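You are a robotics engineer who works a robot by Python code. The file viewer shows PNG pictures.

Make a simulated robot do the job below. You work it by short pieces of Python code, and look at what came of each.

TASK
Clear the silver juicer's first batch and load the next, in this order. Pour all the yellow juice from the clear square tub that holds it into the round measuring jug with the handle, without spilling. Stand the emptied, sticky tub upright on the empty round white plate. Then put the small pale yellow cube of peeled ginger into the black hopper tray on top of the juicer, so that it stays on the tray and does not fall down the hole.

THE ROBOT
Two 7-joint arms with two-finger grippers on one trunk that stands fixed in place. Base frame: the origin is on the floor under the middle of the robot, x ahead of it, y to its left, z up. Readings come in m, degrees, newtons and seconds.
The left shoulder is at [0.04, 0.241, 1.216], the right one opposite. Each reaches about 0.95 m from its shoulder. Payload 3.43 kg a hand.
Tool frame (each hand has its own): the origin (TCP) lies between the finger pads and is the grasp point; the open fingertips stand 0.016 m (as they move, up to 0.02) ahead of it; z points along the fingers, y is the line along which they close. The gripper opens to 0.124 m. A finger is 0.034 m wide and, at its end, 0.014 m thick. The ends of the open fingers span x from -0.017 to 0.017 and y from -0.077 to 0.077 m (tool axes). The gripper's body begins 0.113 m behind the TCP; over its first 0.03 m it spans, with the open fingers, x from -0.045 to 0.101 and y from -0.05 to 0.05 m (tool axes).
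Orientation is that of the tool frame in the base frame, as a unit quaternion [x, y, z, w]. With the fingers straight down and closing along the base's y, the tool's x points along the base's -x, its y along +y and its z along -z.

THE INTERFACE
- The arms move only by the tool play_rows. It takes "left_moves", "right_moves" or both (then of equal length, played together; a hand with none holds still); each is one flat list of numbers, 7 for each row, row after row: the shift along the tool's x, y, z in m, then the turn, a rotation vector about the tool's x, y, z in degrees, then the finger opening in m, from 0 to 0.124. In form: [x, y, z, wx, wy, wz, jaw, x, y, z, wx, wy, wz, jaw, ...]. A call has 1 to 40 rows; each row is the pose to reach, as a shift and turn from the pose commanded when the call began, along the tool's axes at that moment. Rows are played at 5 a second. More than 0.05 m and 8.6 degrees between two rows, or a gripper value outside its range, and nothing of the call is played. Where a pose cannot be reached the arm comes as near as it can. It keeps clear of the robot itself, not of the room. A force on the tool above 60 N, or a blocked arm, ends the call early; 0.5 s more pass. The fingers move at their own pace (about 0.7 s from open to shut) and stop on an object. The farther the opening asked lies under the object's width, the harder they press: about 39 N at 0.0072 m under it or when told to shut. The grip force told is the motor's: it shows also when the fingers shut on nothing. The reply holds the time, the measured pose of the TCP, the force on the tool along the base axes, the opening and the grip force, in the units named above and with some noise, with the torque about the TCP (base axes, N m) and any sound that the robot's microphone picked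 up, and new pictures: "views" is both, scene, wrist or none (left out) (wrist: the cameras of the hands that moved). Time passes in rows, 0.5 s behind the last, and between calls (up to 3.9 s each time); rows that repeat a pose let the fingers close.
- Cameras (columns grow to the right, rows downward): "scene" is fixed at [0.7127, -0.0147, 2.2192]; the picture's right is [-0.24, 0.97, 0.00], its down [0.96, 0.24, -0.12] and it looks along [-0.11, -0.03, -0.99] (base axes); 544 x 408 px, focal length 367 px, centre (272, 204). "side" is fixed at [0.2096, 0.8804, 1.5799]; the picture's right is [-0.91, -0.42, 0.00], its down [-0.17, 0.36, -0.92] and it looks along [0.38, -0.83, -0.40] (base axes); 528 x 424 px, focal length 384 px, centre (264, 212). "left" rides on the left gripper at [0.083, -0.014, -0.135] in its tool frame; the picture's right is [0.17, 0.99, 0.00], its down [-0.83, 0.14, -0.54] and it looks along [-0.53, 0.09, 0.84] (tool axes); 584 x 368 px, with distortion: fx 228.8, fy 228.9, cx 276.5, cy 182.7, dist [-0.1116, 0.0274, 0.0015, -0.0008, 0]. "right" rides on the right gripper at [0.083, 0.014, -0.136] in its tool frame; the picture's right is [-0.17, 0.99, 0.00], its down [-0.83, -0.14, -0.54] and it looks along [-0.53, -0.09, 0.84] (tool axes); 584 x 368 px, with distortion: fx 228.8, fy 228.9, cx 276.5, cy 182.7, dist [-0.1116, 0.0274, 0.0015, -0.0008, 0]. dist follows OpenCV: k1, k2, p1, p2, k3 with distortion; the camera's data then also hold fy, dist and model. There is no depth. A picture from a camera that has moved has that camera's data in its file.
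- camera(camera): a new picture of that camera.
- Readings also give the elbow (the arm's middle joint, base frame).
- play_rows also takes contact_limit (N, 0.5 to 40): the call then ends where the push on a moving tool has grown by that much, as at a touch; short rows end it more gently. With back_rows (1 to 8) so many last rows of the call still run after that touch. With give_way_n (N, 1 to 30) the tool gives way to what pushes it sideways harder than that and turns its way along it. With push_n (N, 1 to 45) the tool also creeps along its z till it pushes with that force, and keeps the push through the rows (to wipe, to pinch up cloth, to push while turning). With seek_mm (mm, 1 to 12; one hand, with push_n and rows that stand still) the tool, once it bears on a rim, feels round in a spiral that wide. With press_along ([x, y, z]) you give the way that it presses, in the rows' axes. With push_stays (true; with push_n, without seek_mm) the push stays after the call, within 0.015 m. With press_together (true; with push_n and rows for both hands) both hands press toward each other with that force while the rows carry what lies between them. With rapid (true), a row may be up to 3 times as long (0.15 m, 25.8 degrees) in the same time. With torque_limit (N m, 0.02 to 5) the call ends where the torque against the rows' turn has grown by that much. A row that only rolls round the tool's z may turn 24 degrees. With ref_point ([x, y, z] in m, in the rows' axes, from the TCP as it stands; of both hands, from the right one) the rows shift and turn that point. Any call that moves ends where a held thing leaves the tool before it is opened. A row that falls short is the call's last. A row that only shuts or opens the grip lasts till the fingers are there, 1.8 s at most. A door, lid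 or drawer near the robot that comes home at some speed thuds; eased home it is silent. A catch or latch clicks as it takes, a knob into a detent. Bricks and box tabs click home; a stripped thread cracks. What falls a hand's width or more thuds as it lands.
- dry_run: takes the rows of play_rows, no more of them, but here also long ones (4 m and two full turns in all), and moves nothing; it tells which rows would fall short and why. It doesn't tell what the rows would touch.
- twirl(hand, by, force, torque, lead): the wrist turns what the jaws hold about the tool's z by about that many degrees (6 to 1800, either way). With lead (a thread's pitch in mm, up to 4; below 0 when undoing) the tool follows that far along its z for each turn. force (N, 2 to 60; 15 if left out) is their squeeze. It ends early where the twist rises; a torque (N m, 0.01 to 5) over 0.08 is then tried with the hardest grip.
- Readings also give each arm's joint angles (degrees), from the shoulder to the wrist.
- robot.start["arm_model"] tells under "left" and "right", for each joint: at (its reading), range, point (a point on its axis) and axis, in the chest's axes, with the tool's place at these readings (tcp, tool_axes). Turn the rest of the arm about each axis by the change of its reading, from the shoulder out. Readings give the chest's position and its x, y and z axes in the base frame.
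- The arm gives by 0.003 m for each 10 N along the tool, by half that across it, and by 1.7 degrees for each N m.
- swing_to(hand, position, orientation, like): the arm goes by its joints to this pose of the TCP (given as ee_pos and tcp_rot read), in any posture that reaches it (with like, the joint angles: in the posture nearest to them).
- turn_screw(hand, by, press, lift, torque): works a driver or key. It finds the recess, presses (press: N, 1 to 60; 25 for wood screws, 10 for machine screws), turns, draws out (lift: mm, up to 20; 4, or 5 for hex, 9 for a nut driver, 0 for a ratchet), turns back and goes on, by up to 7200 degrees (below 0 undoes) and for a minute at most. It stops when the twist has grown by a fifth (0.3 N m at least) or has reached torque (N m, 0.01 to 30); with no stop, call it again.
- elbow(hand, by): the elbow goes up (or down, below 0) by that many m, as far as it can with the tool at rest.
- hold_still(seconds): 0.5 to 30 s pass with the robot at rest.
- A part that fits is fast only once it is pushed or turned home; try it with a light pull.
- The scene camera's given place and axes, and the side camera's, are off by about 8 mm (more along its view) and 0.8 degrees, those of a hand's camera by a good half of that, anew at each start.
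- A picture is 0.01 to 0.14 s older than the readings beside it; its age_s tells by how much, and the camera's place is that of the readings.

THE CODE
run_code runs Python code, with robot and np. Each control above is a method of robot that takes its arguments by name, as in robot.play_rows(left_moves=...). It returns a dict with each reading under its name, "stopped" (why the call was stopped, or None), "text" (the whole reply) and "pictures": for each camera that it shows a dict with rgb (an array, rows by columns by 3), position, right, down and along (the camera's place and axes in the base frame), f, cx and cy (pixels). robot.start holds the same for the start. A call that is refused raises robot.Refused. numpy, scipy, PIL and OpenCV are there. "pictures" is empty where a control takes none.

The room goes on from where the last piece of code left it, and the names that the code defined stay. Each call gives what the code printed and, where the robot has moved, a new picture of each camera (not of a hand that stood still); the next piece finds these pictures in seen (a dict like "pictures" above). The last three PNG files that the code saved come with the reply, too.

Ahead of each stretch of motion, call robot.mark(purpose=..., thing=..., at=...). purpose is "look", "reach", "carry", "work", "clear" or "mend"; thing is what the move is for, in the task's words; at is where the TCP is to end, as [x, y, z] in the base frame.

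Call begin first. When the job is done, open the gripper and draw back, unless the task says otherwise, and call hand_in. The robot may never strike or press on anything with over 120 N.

Request:
begin()

```text
The code runs in /workdir/runs/start0.
t: 0.0
left_ee_pos: [0.3023, 0.1581, 1.4692]
left_tcp_rot: [-0.026, 1.0, -0.002, 0.0]
left_wrist_force: [0.1, -0.4, -0.4]
left_ft_torque: [0.01, 0.04, 0.0]
left_width: 0.124
left_grip_force: 0.1
left_joint angles: [162.8, 28.8, -106.8, 81.7, -102.3, 163.9, 168.6]
left_elbow: [0.1488, 0.392, 1.5338]
right_ee_pos: [0.3993, -0.1136, 1.4494]
right_tcp_rot: [-0.026, 1.0, 0.0, 0.0]
right_wrist_force: [-1.0, 0.3, 0.0]
right_ft_torque: [0.01, 0.0, -0.01]
right_width: 0.1241
right_grip_force: 0.0
right_joint angles: [149.0, 20.3, -100.8, 69.0, -113.7, 163.9, 159.3]
right_elbow: [0.2262, -0.3383, 1.5171]
chest position: [0.0008, -0.0001, 1.2137]
chest axes: [[1.0, 0.0, 0.0], [0.0, 1.0, 0.0], [0.0, 0.0, 1.0]]
at 0 s; pictures: scene, right, left, side
```

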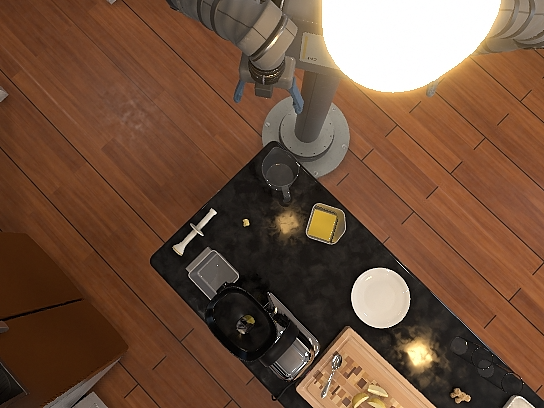

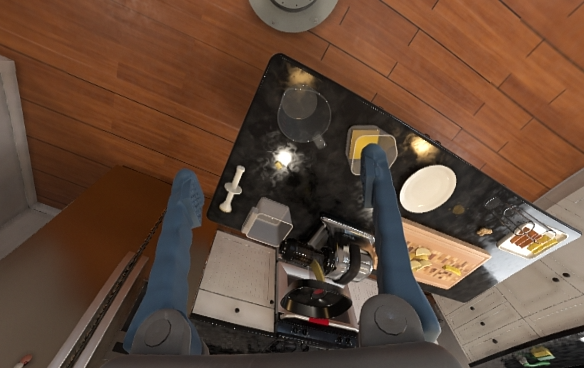

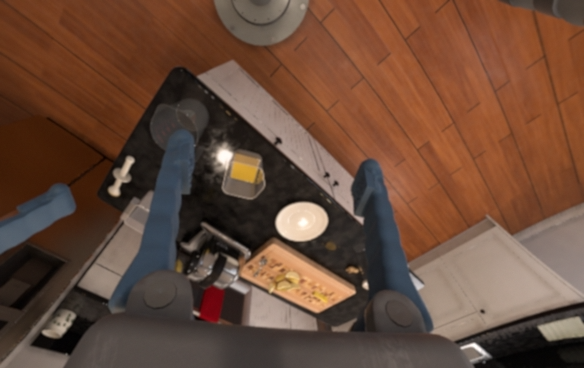

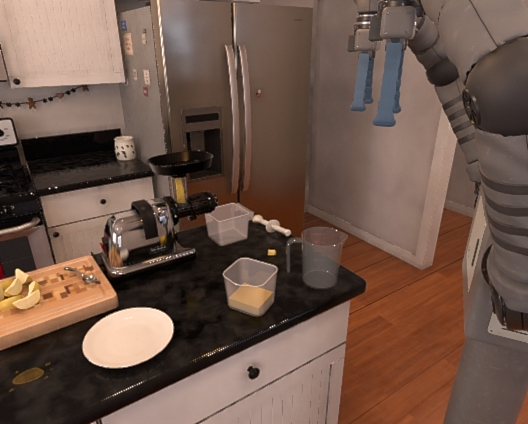

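```python
from PIL import Image
import cv2
print(robot.start.keys())
P=robot.start['pictures']
for k,v in P.items():
    print(k,{a:(b if a!='rgb' else b.shape) for a,b in v.items()})
print(robot.start['arm_model'])
def crop(p,box,s,name):
    im=Image.fromarray(p['rgb']).crop(box)
    im=im.resize((im.width*s,im.height*s),Image.BICUBIC); im.save(name)
crop(P['scene'],(140,130,430,408),4,'a.png')
crop(P['side'],(70,130,380,380),4,'b.png')
crop(P['right'],(200,50,470,340),4,'c.png')
```

```text
dict_keys(['stopped', 'text', 't', 'left_ee_pos', 'left_tcp_rot', 'left_wrist_force', 'left_ft_torque', 'left_width', 'left_grip_force', 'left_joint angles', 'left_elbow', 'right_ee_pos', 'right_tcp_rot', 'right_wrist_force', 'right_ft_torque', 'right_width', 'right_grip_force', 'right_joint angles', 'right_elbow', 'chest position', 'chest axes', 'pictures', 'arm_model'])
scene {'position': array([ 0.7127, -0.0147,  2.2192]), 'right': array([-0.2436,  0.9699,  0.    ]), 'down': array([ 0.9634,  0.2419, -0.1151]), 'along': array([-0.1116, -0.028 , -0.9934]), 'f': 366.7, 'cx': 272.0, 'cy': 204.0, 'age_s': 0.114, 'rgb': (408, 544, 3)}
right {'position': array([ 0.3154, -0.1051,  1.5845]), 'right': array([0.1146, 0.9934, 0.0012]), 'down': array([ 0.8371, -0.0972,  0.5385]), 'along': array([ 0.535 , -0.0607, -0.8427]), 'f': 228.8, 'cx': 276.5, 'cy': 182.7, 'fy': 228.9, 'dist': array([-0.1116,  0.0274,  0.0015, -0.0008,  0.    ]), 'model': 'radial', 'age_s': 0.092, 'rgb': (368, 584, 3)}
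left {'position': array([0.2197, 0.1402, 1.6066]), 'right': array([-0.2199,  0.9755, -0.0037]), 'down': array([0.8209, 0.1871, 0.5396]), 'along': array([ 0.527 ,  0.1155, -0.842 ]), 'f': 228.8, 'cx': 276.5, 'cy': 182.7, 'fy': 228.9, 'dist': array([-0.1116,  0.0274,  0.0015, -0.0008,  0.    ]), 'model': 'radial', 'age_s': 0.101, 'rgb': (368, 584, 3)}
side {'position': array([0.2096, 0.8804, 1.5799]), 'right': array([-0.9095, -0.4157,  0.    ]), 'down': array([-0.1657,  0.3625, -0.9171]), 'along': array([ 0.3812, -0.8342, -0.3986]), 'f': 384.5, 'cx': 264.0, 'cy': 212.0, 'age_s': 0.11, 'rgb': (424, 528, 3)}
{'left': {'at': [162.82, 28.85, -106.77, 81.72, -102.28, 163.86, 168.59], 'range': [[-66.0, 170.0], [-23.0, 147.0], [-147.0, 147.0], [2.0, 144.0], [-164.0, 164.0], [-164.0, 164.0], [-172.0, 172.0]], 'point': [[0.04, 0.1683, 0.0], [0.04, 0.2412, 0.0], [0.0684, 0.2943, 0.0919], [0.1476, 0.3918, 0.3176], [0.2012, 0.3295, 0.3922], [0.3019, 0.1575, 0.4992], [0.3019, 0.1573, 0.4442]], 'axis': [[0.0, -1.0, 0.0], [-0.9554, 0.0, 0.2954], [-0.2587, -0.4825, -0.8368], [0.8736, 0.2527, -0.4159], [-0.4451, 0.7604, -0.4729], [-0.2172, 0.84, 0.4973], [-0.0009, 0.0032, 1.0]], 'slides': [False, False, False, False, False, False, False], 'tcp': [0.3021, 0.1567, 0.2542], 'tool_axes': [[-0.9986, -0.0538, -0.0007], [-0.0538, 0.9986, -0.0032], [0.0009, -0.0032, -1.0]]}, 'right': {'at': [149.03, 20.32, -100.8, 69.04, -113.69, 163.87, 159.35], 'range': [[-66.0, 170.0], [-23.0, 147.0], [-147.0, 147.0], [2.0, 144.0], [-164.0, 164.0], [-164.0, 164.0], [-172.0, 172.0]], 'point': [[0.04, -0.1684, 0.0], [0.04, -0.2413, 0.0], [0.093, -0.2794, 0.0884], [0.2272, -0.3396, 0.3007], [0.2894, -0.2817, 0.372], [0.3995, -0.1152, 0.4785], [0.3995, -0.1152, 0.4235]], 'axis': [[0.0, -1.0, 0.0], [0.8575, 0.0, -0.5145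], [0.4825, -0.3472, 0.8041], [-0.8088, 0.1758, 0.5612], [0.4866, 0.736, 0.4707], [0.2629, 0.8253, -0.4997], [0.0006, 0.0004, -1.0]], 'slides': [False, False, False, False, False, False, False], 'tcp': [0.3996, -0.1151, 0.2335], 'tool_axes': [[-0.9986, -0.0523, -0.0006], [-0.0523, 0.9986, 0.0003], [0.0006, 0.0004, -1.0]]}}
at 0 s; pictures: a.png, b.png, c.png
```

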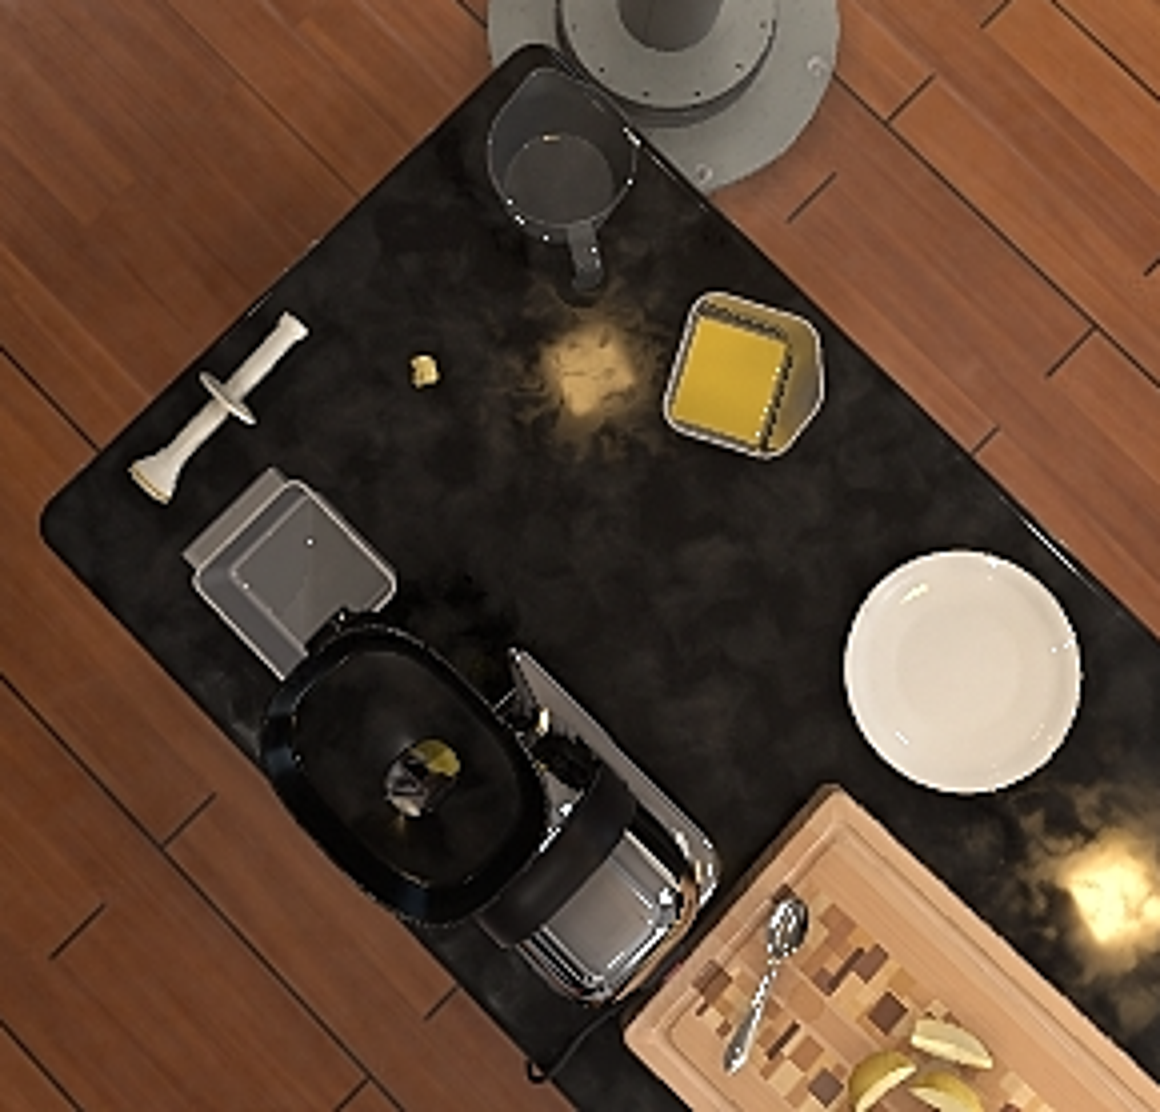

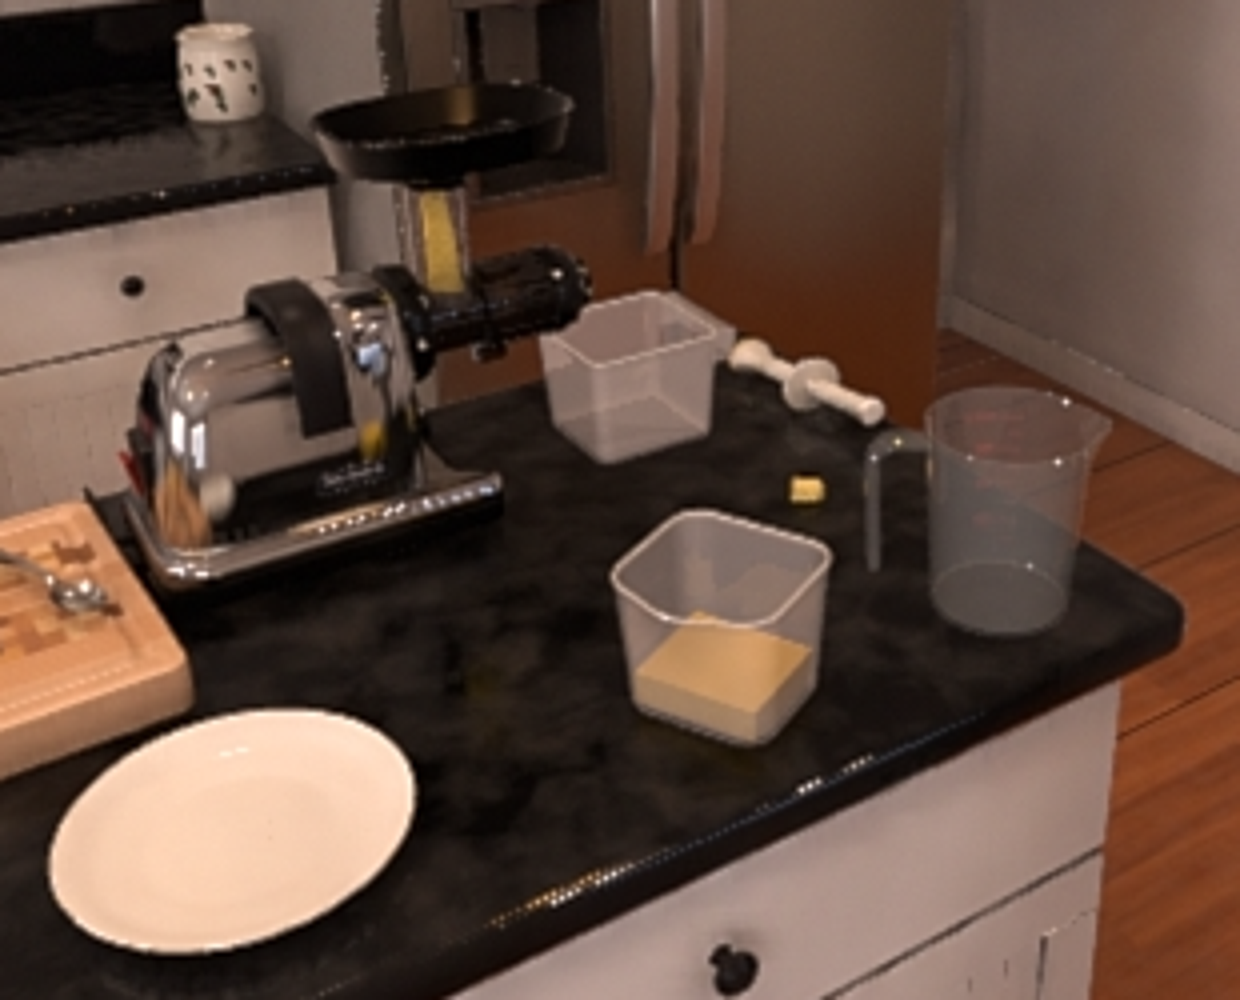

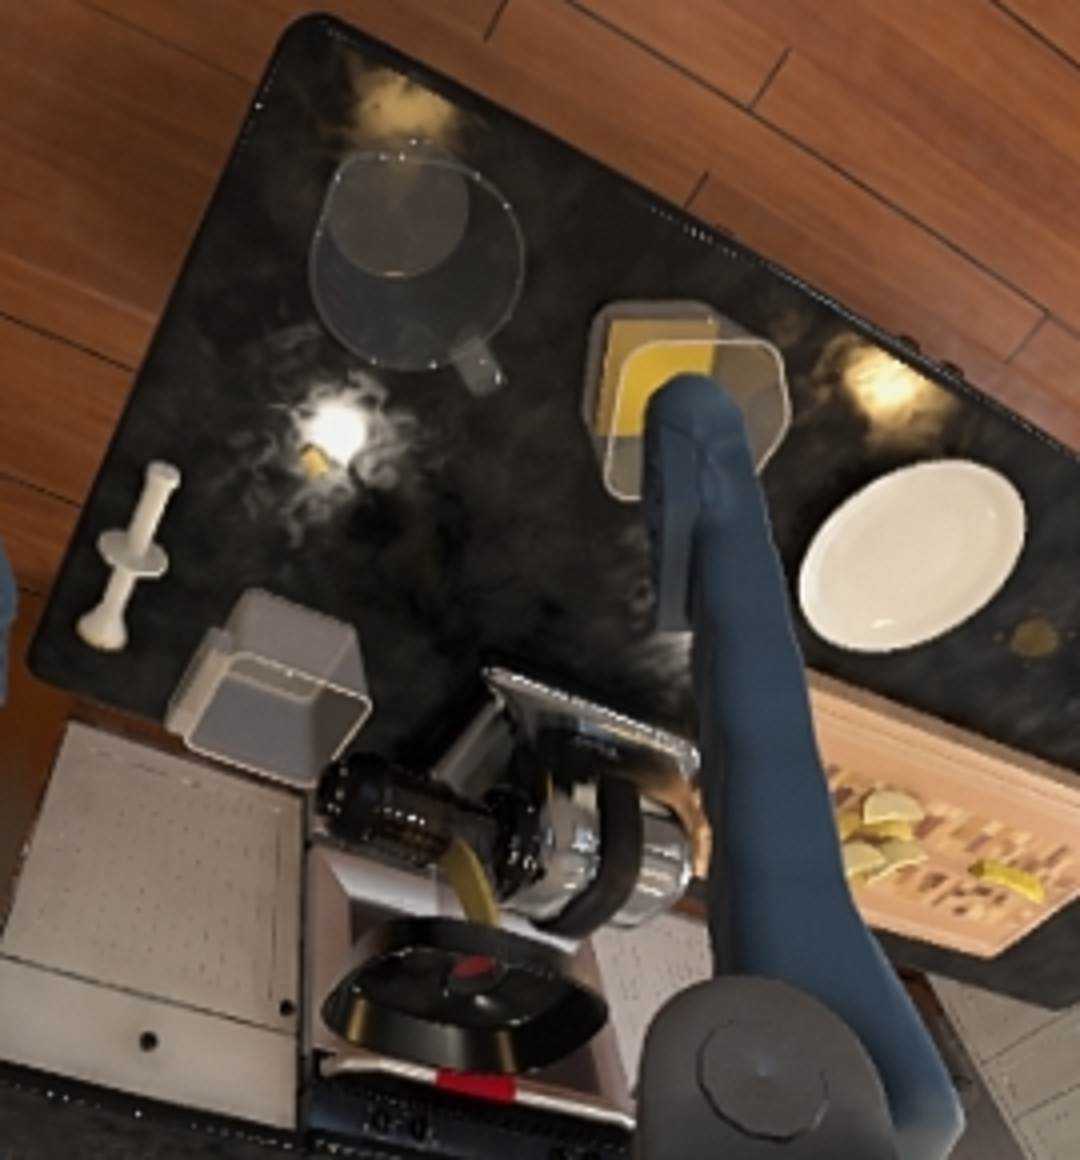

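```python
from scipy.spatial.transform import Rotation as R
from scipy.optimize import least_squares
def avg(cam,n=6):
    ps=[robot.camera(camera=cam)['pictures'][cam] for _ in range(n)]
    p=dict(ps[-1]); p['rgb']=np.clip(np.mean([q['rgb'].astype(float) for q in ps],0).round(),0,255).astype(np.uint8)
    for k in ['position','right','down','along']: p[k]=np.mean([q[k] for q in ps],0)
    return p
A={c:avg(c) for c in ['scene','side','left','right']}
from PIL import ImageDraw
def crop(p,box,s,name,gamma=1.0,grid=10,pts=None,lines=None):
    a=p['rgb']
    if gamma!=1: a=(255*(a/255.)**gamma).astype(np.uint8)
    im=Image.fromarray(a).crop(box)
    im=im.resize((im.width*s,im.height*s),Image.BICUBIC)
    d=ImageDraw.Draw(im)
    T=lambda u,v:((u-box[0]+.5)*s,(v-box[1]+.5)*s)
    if grid:
        for u in range((box[0]//grid+1)*grid,box[2],grid):
            x=T(u,0)[0]; d.line([x,0,x,8],fill=(0,255,0)); d.text((x-8,9),str(u),fill=(0,255,0))
            for v in range((box[1]//grid+1)*grid,box[3],grid):
                y=T(0,v)[1]; d.rectangle([x-.5,y-.5,x+.5,y+.5],fill=(0,255,0))
        for v in range((box[1]//grid+1)*grid,box[3],grid):
            y=T(0,v)[1]; d.line([0,y,8,y],fill=(0,255,0)); d.text((10,y-5),str(v),fill=(0,255,0))
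    if pts is not None:
        for u,v in pts:
            x,y=T(u,v); d.ellipse([x-2,y-2,x+2,y+2],outline=(255,0,0))
    if lines is not None:
        for L in lines: d.line([T(u,v) for u,v in L],fill=(0,255,255),width=1)
    im.save(name); return im
def proj(p,X):
    X=np.atleast_2d(X)-p['position']
    z=X@p['along']; x=X@p['right']/z; y=X@p['down']/z
    if 'dist' in p:
        k1,k2,p1,p2,k3=p['dist']; r2=x*x+y*y; q=1+k1*r2+k2*r2**2+k3*r2**3
        x,y=x*q+2*p1*x*y+p2*(r2+2*x*x), y*q+p1*(r2+2*y*y)+2*p2*x*y
    return np.stack([p['cx']+p['f']*x,p['cy']+p.get('fy',p['f'])*y],1)
def ray(p,u,v):
    if 'dist' in p:
        K=np.array([[p['f'],0,p['cx']],[0,p['fy'],p['cy']],[0,0,1]])
        x,y=cv2.undistortPointsIter(np.array([[[u,v]]],float),K,np.array(p['dist']),None,None,(3,100,1e-9))[0,0]
    else: x,y=(u-p['cx'])/p['f'],(v-p['cy'])/p['f']
    d=p['along']+x*p['right']+y*p['down']; return p['position'],d/np.linalg.norm(d)
def onz(p,u,v,z):
    o,d=ray(p,u,v); return o+d*(z-o[2])/d[2]
def tri(obs):
    M=np.zeros((3,3));b=np.zeros(3)
    for p,u,v in obs:
        o,d=ray(p,u,v); Q=np.eye(3)-np.outer(d,d); M+=Q;b+=Q@o
    X=np.linalg.solve(M,b)
    return X,[ (proj(p,X)[0]-[u,v]).round(1) for p,u,v in obs]
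np.set_printoptions(precision=4,suppress=True,linewidth=150)
crop(A['scene'],(235,135,355,255),9,'a.png',0.7)
crop(A['side'],(215,215,355,325),8,'b.png',0.7)
crop(A['left'],(140,60,340,250),6,'c.png',0.7)
```

```text
at 0 s; pictures: a.png, b.png, c.png
```

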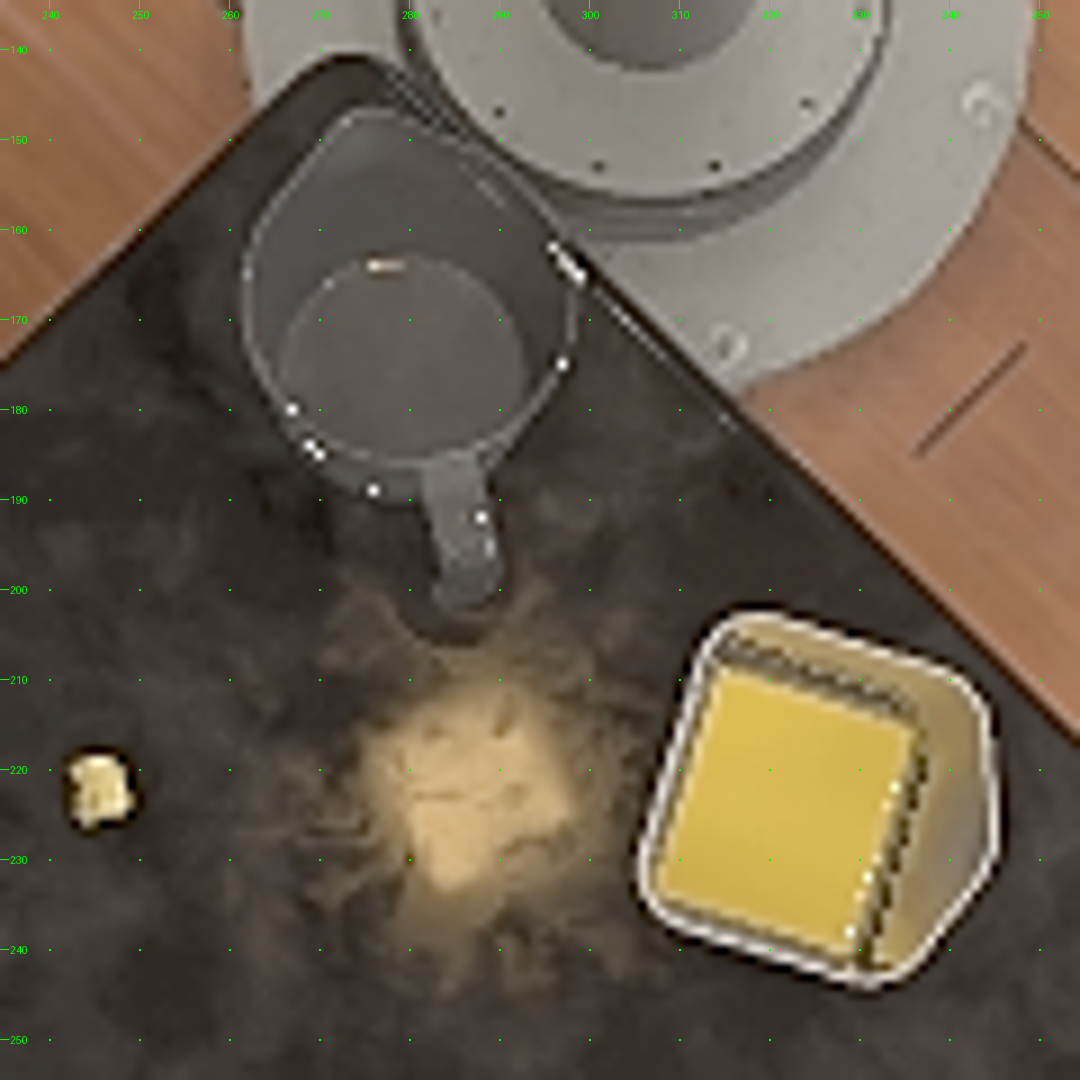

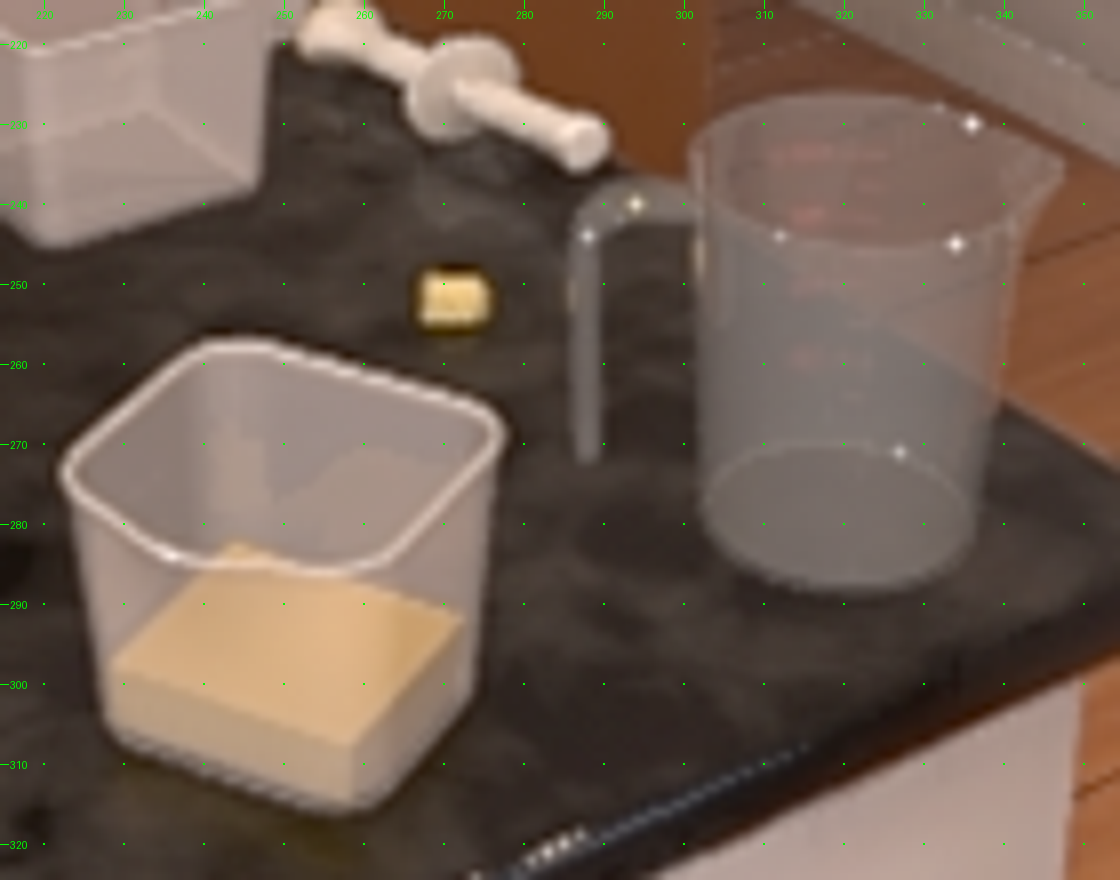

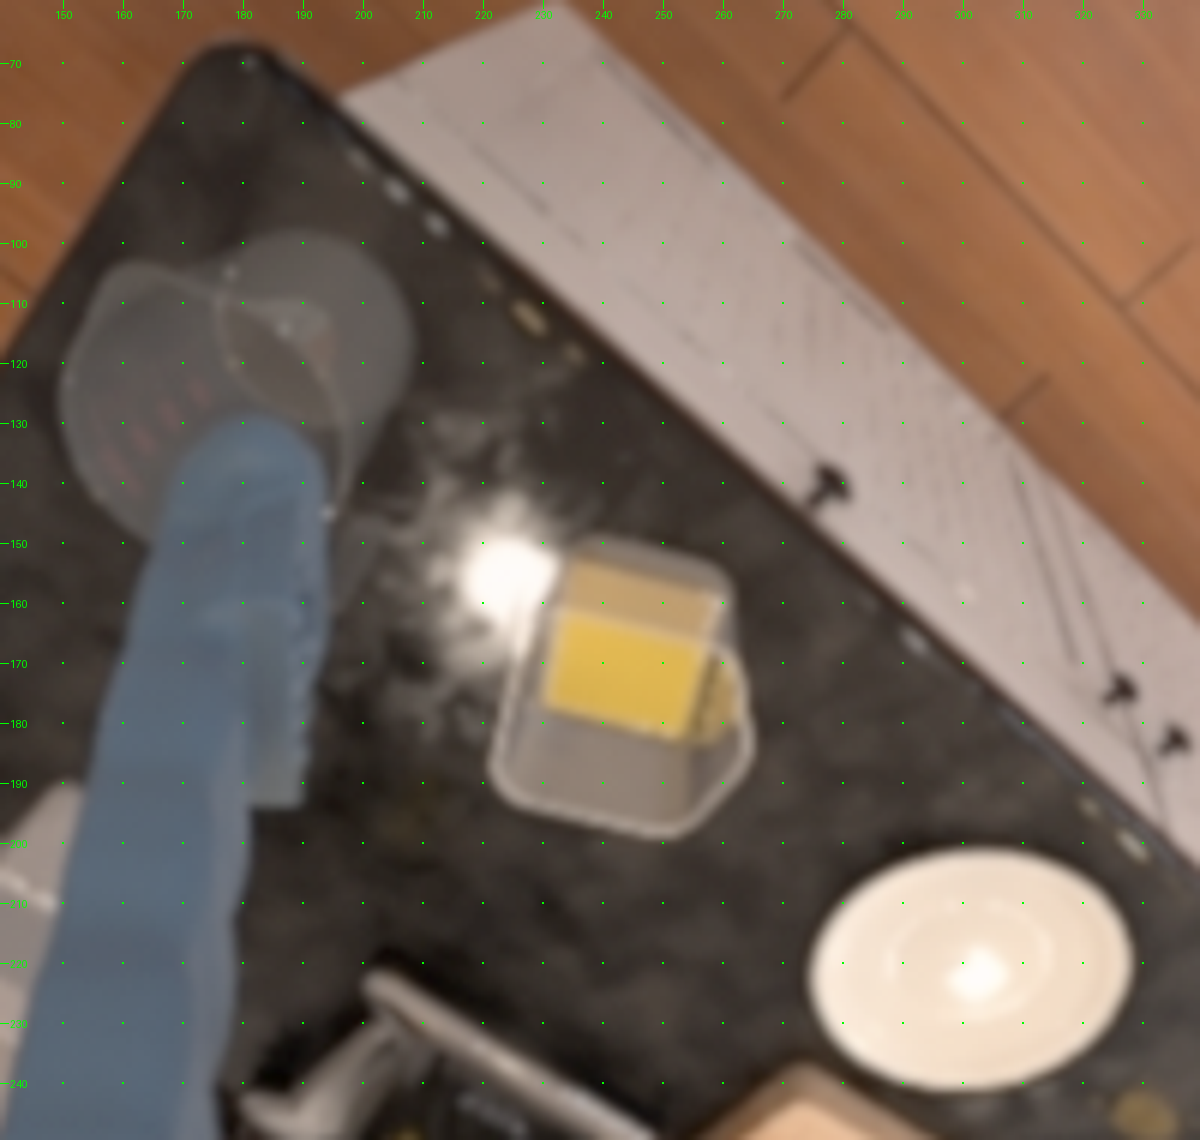

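```python
crop(A['right'],(265,45,415,195),8,'a.png',0.7)
crop(A['right'],(195,150,365,330),7,'b.png',0.7)
crop(A['side'],(135,135,300,270),7,'c.png',0.6)
```

```text
at 0 s; pictures: a.png, b.png, c.png
```

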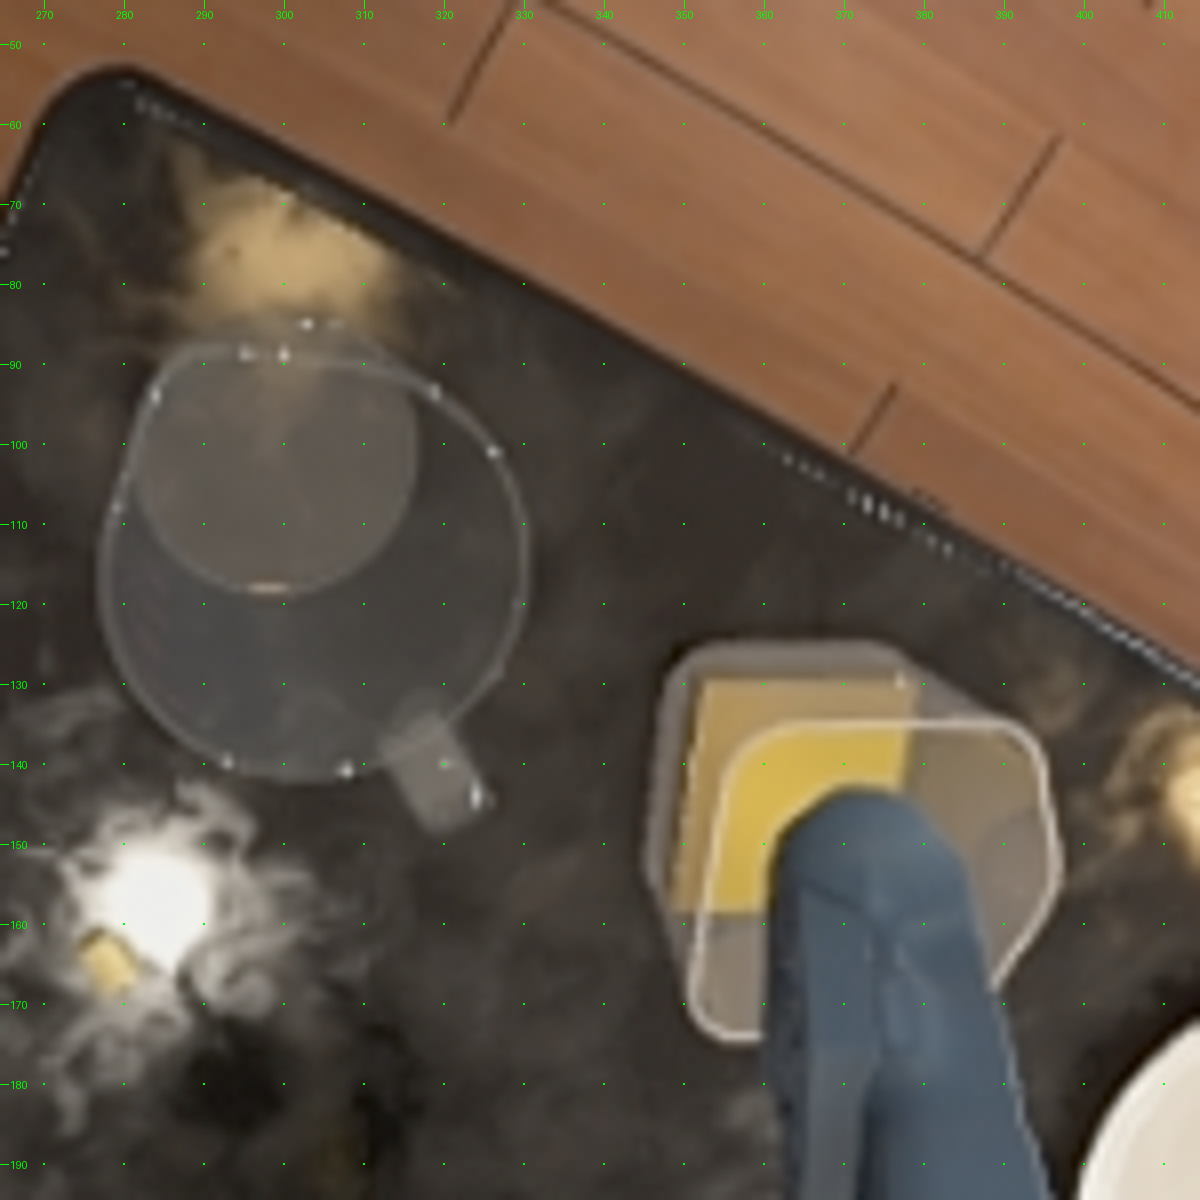

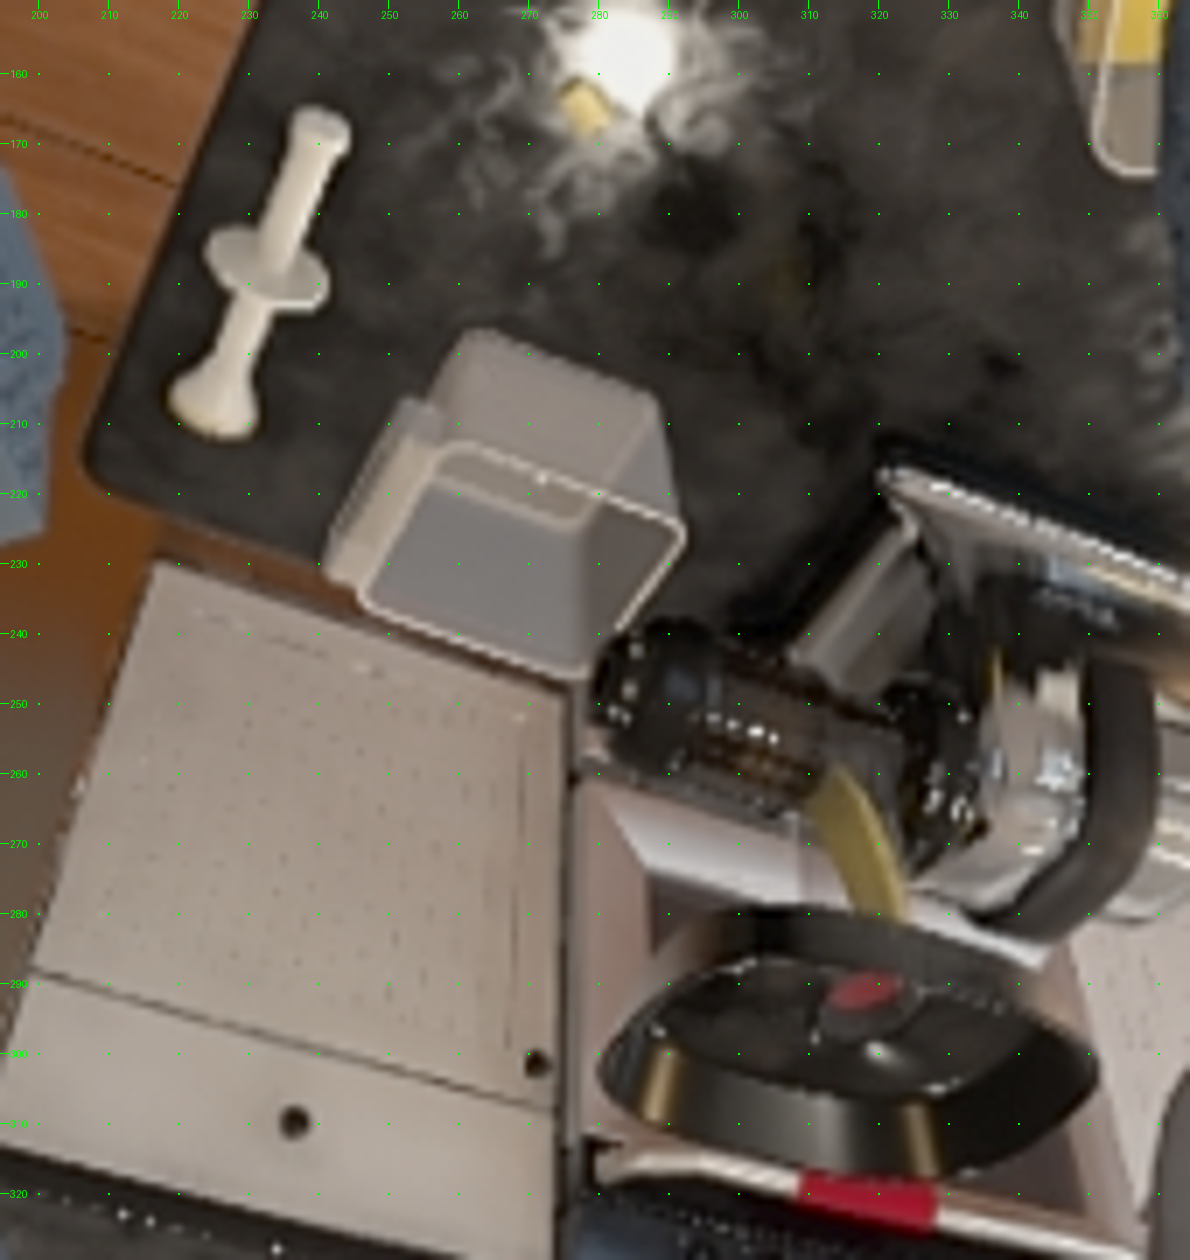

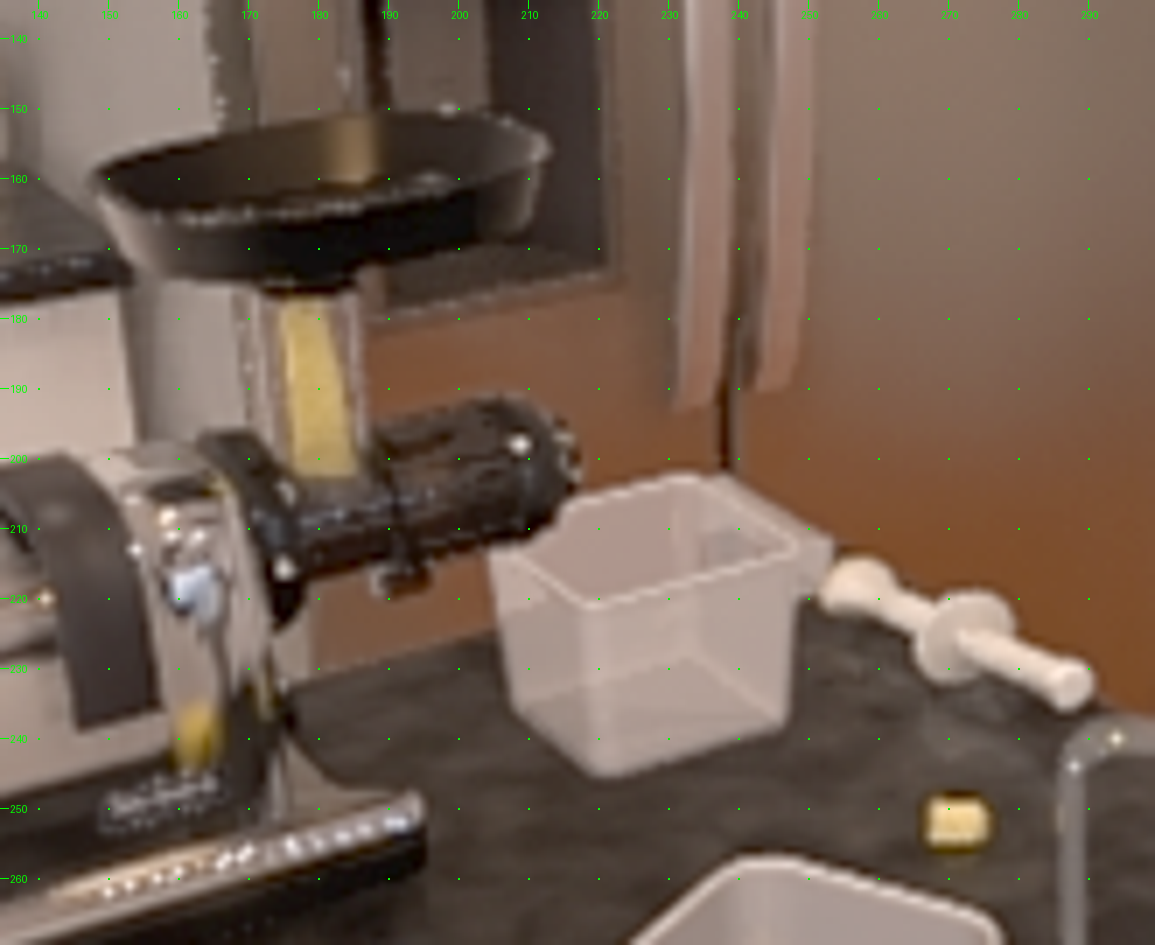

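```python
crop(A['scene'],(145,195,325,375),6,'a.png',0.5)
crop(A['left'],(90,140,260,300),7,'b.png',0.7)
crop(A['side'],(0,250,220,400),5,'c.png',0.8)
```

```text
at 0 s; pictures: a.png, b.png, c.png
```

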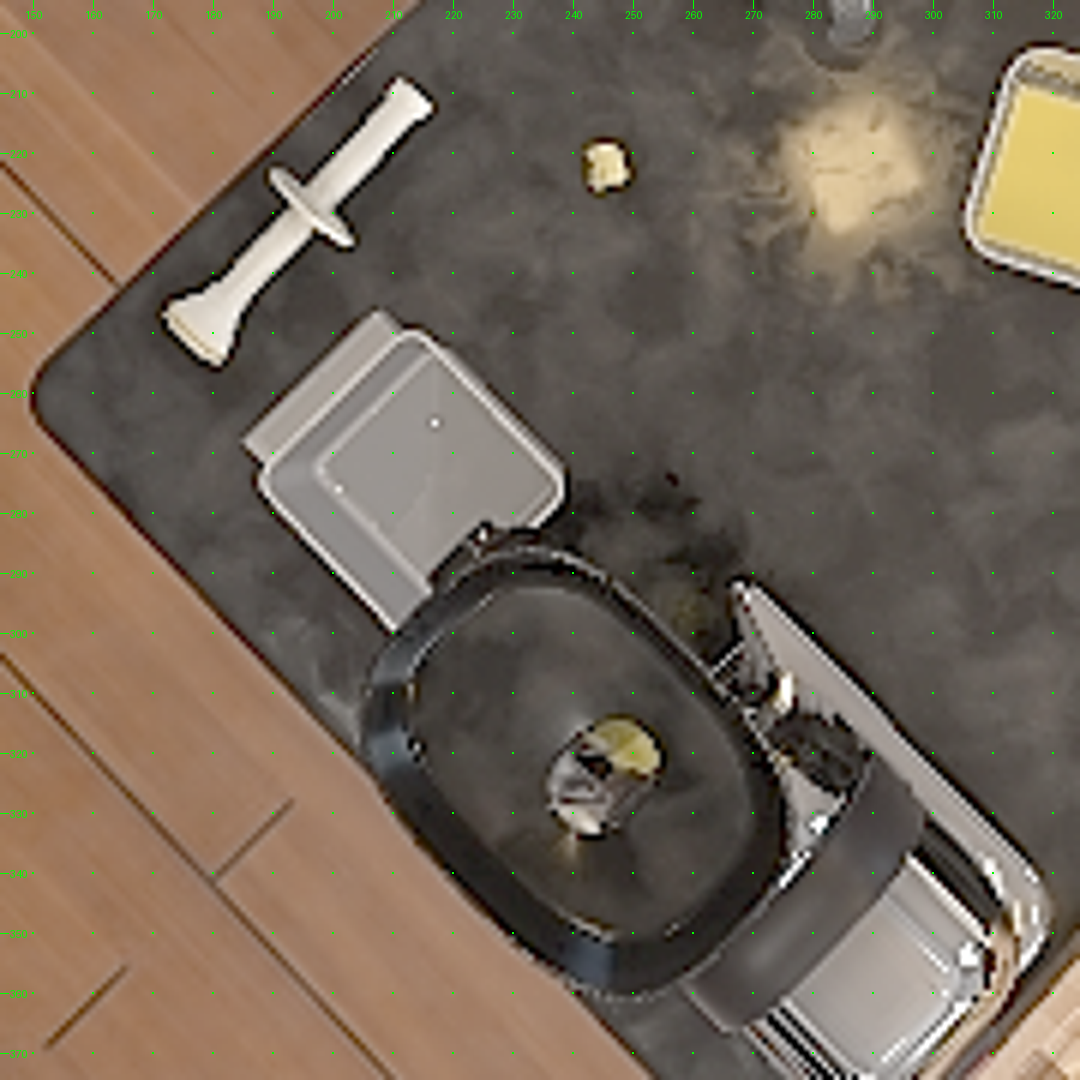

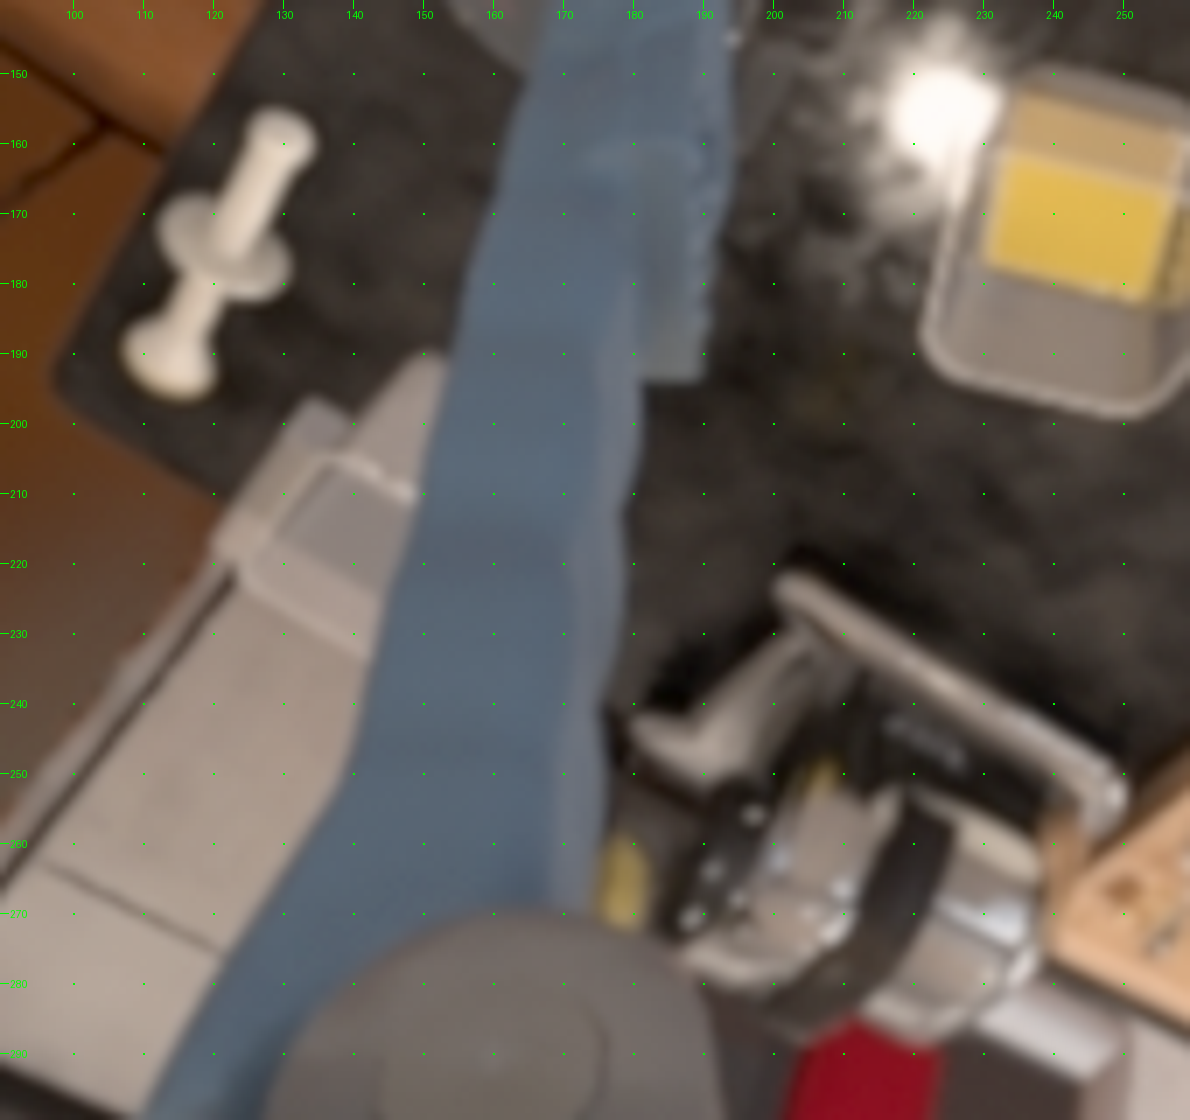

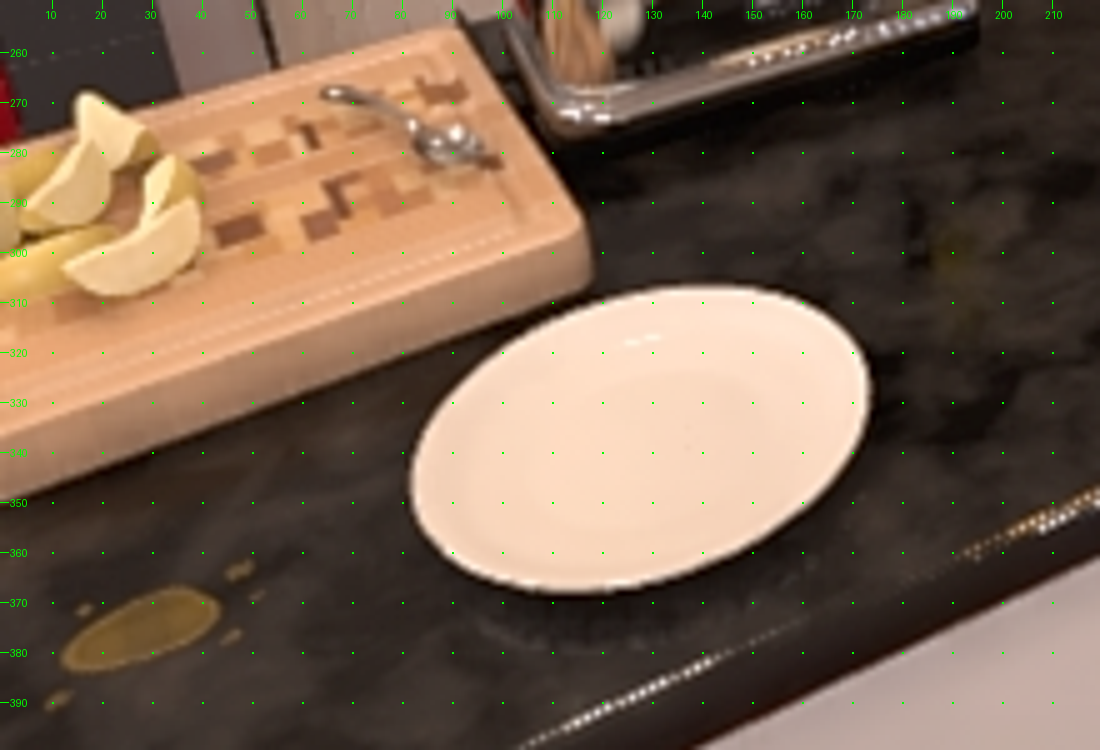

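```python
S=robot.start
def pose(r,h): return np.array(r[h+'_ee_pos']),R.from_quat(r[h+'_tcp_rot'])
tips={}
for h in ['left','right']:
    p,q=pose(S,h)
    for s in (-1,1): tips[h,s]=p+q.apply([0,s*0.069,0.016])
for c in ['scene','side','left']:
    print(c,{k:proj(A[c],v)[0].round(1) for k,v in tips.items()})
crop(A['side'],(335,30,425,140),9,'a.png',0.8,pts=proj(A['side'],np.array(list(tips.values()))))
crop(A['scene'],(220,50,450,130),6,'b.png',0.8,pts=proj(A['scene'],np.array(list(tips.values()))))
crop(A['scene'],(290,255,480,408),6,'c.png',0.8)
```

```text
scene {('left', -1): array([363.2,  76.8]), ('left', 1): array([425.5,  88.5]), ('right', -1): array([233. ,  92.8]), ('right', 1): array([293.6, 104.3])}
side {('left', -1): array([388.2, 115.8]), ('left', 1): array([380.4, 129.4]), ('right', -1): array([364.4, 105.2]), ('right', 1): array([355.9, 113.1])}
left {('left', -1): array([185.6, 154.2]), ('left', 1): array([360.8, 180.5]), ('right', -1): array([-85.4, 180.2]), ('right', 1): array([ 65.4, 198.9])}
at 0 s; pictures: a.png, b.png, c.png
```

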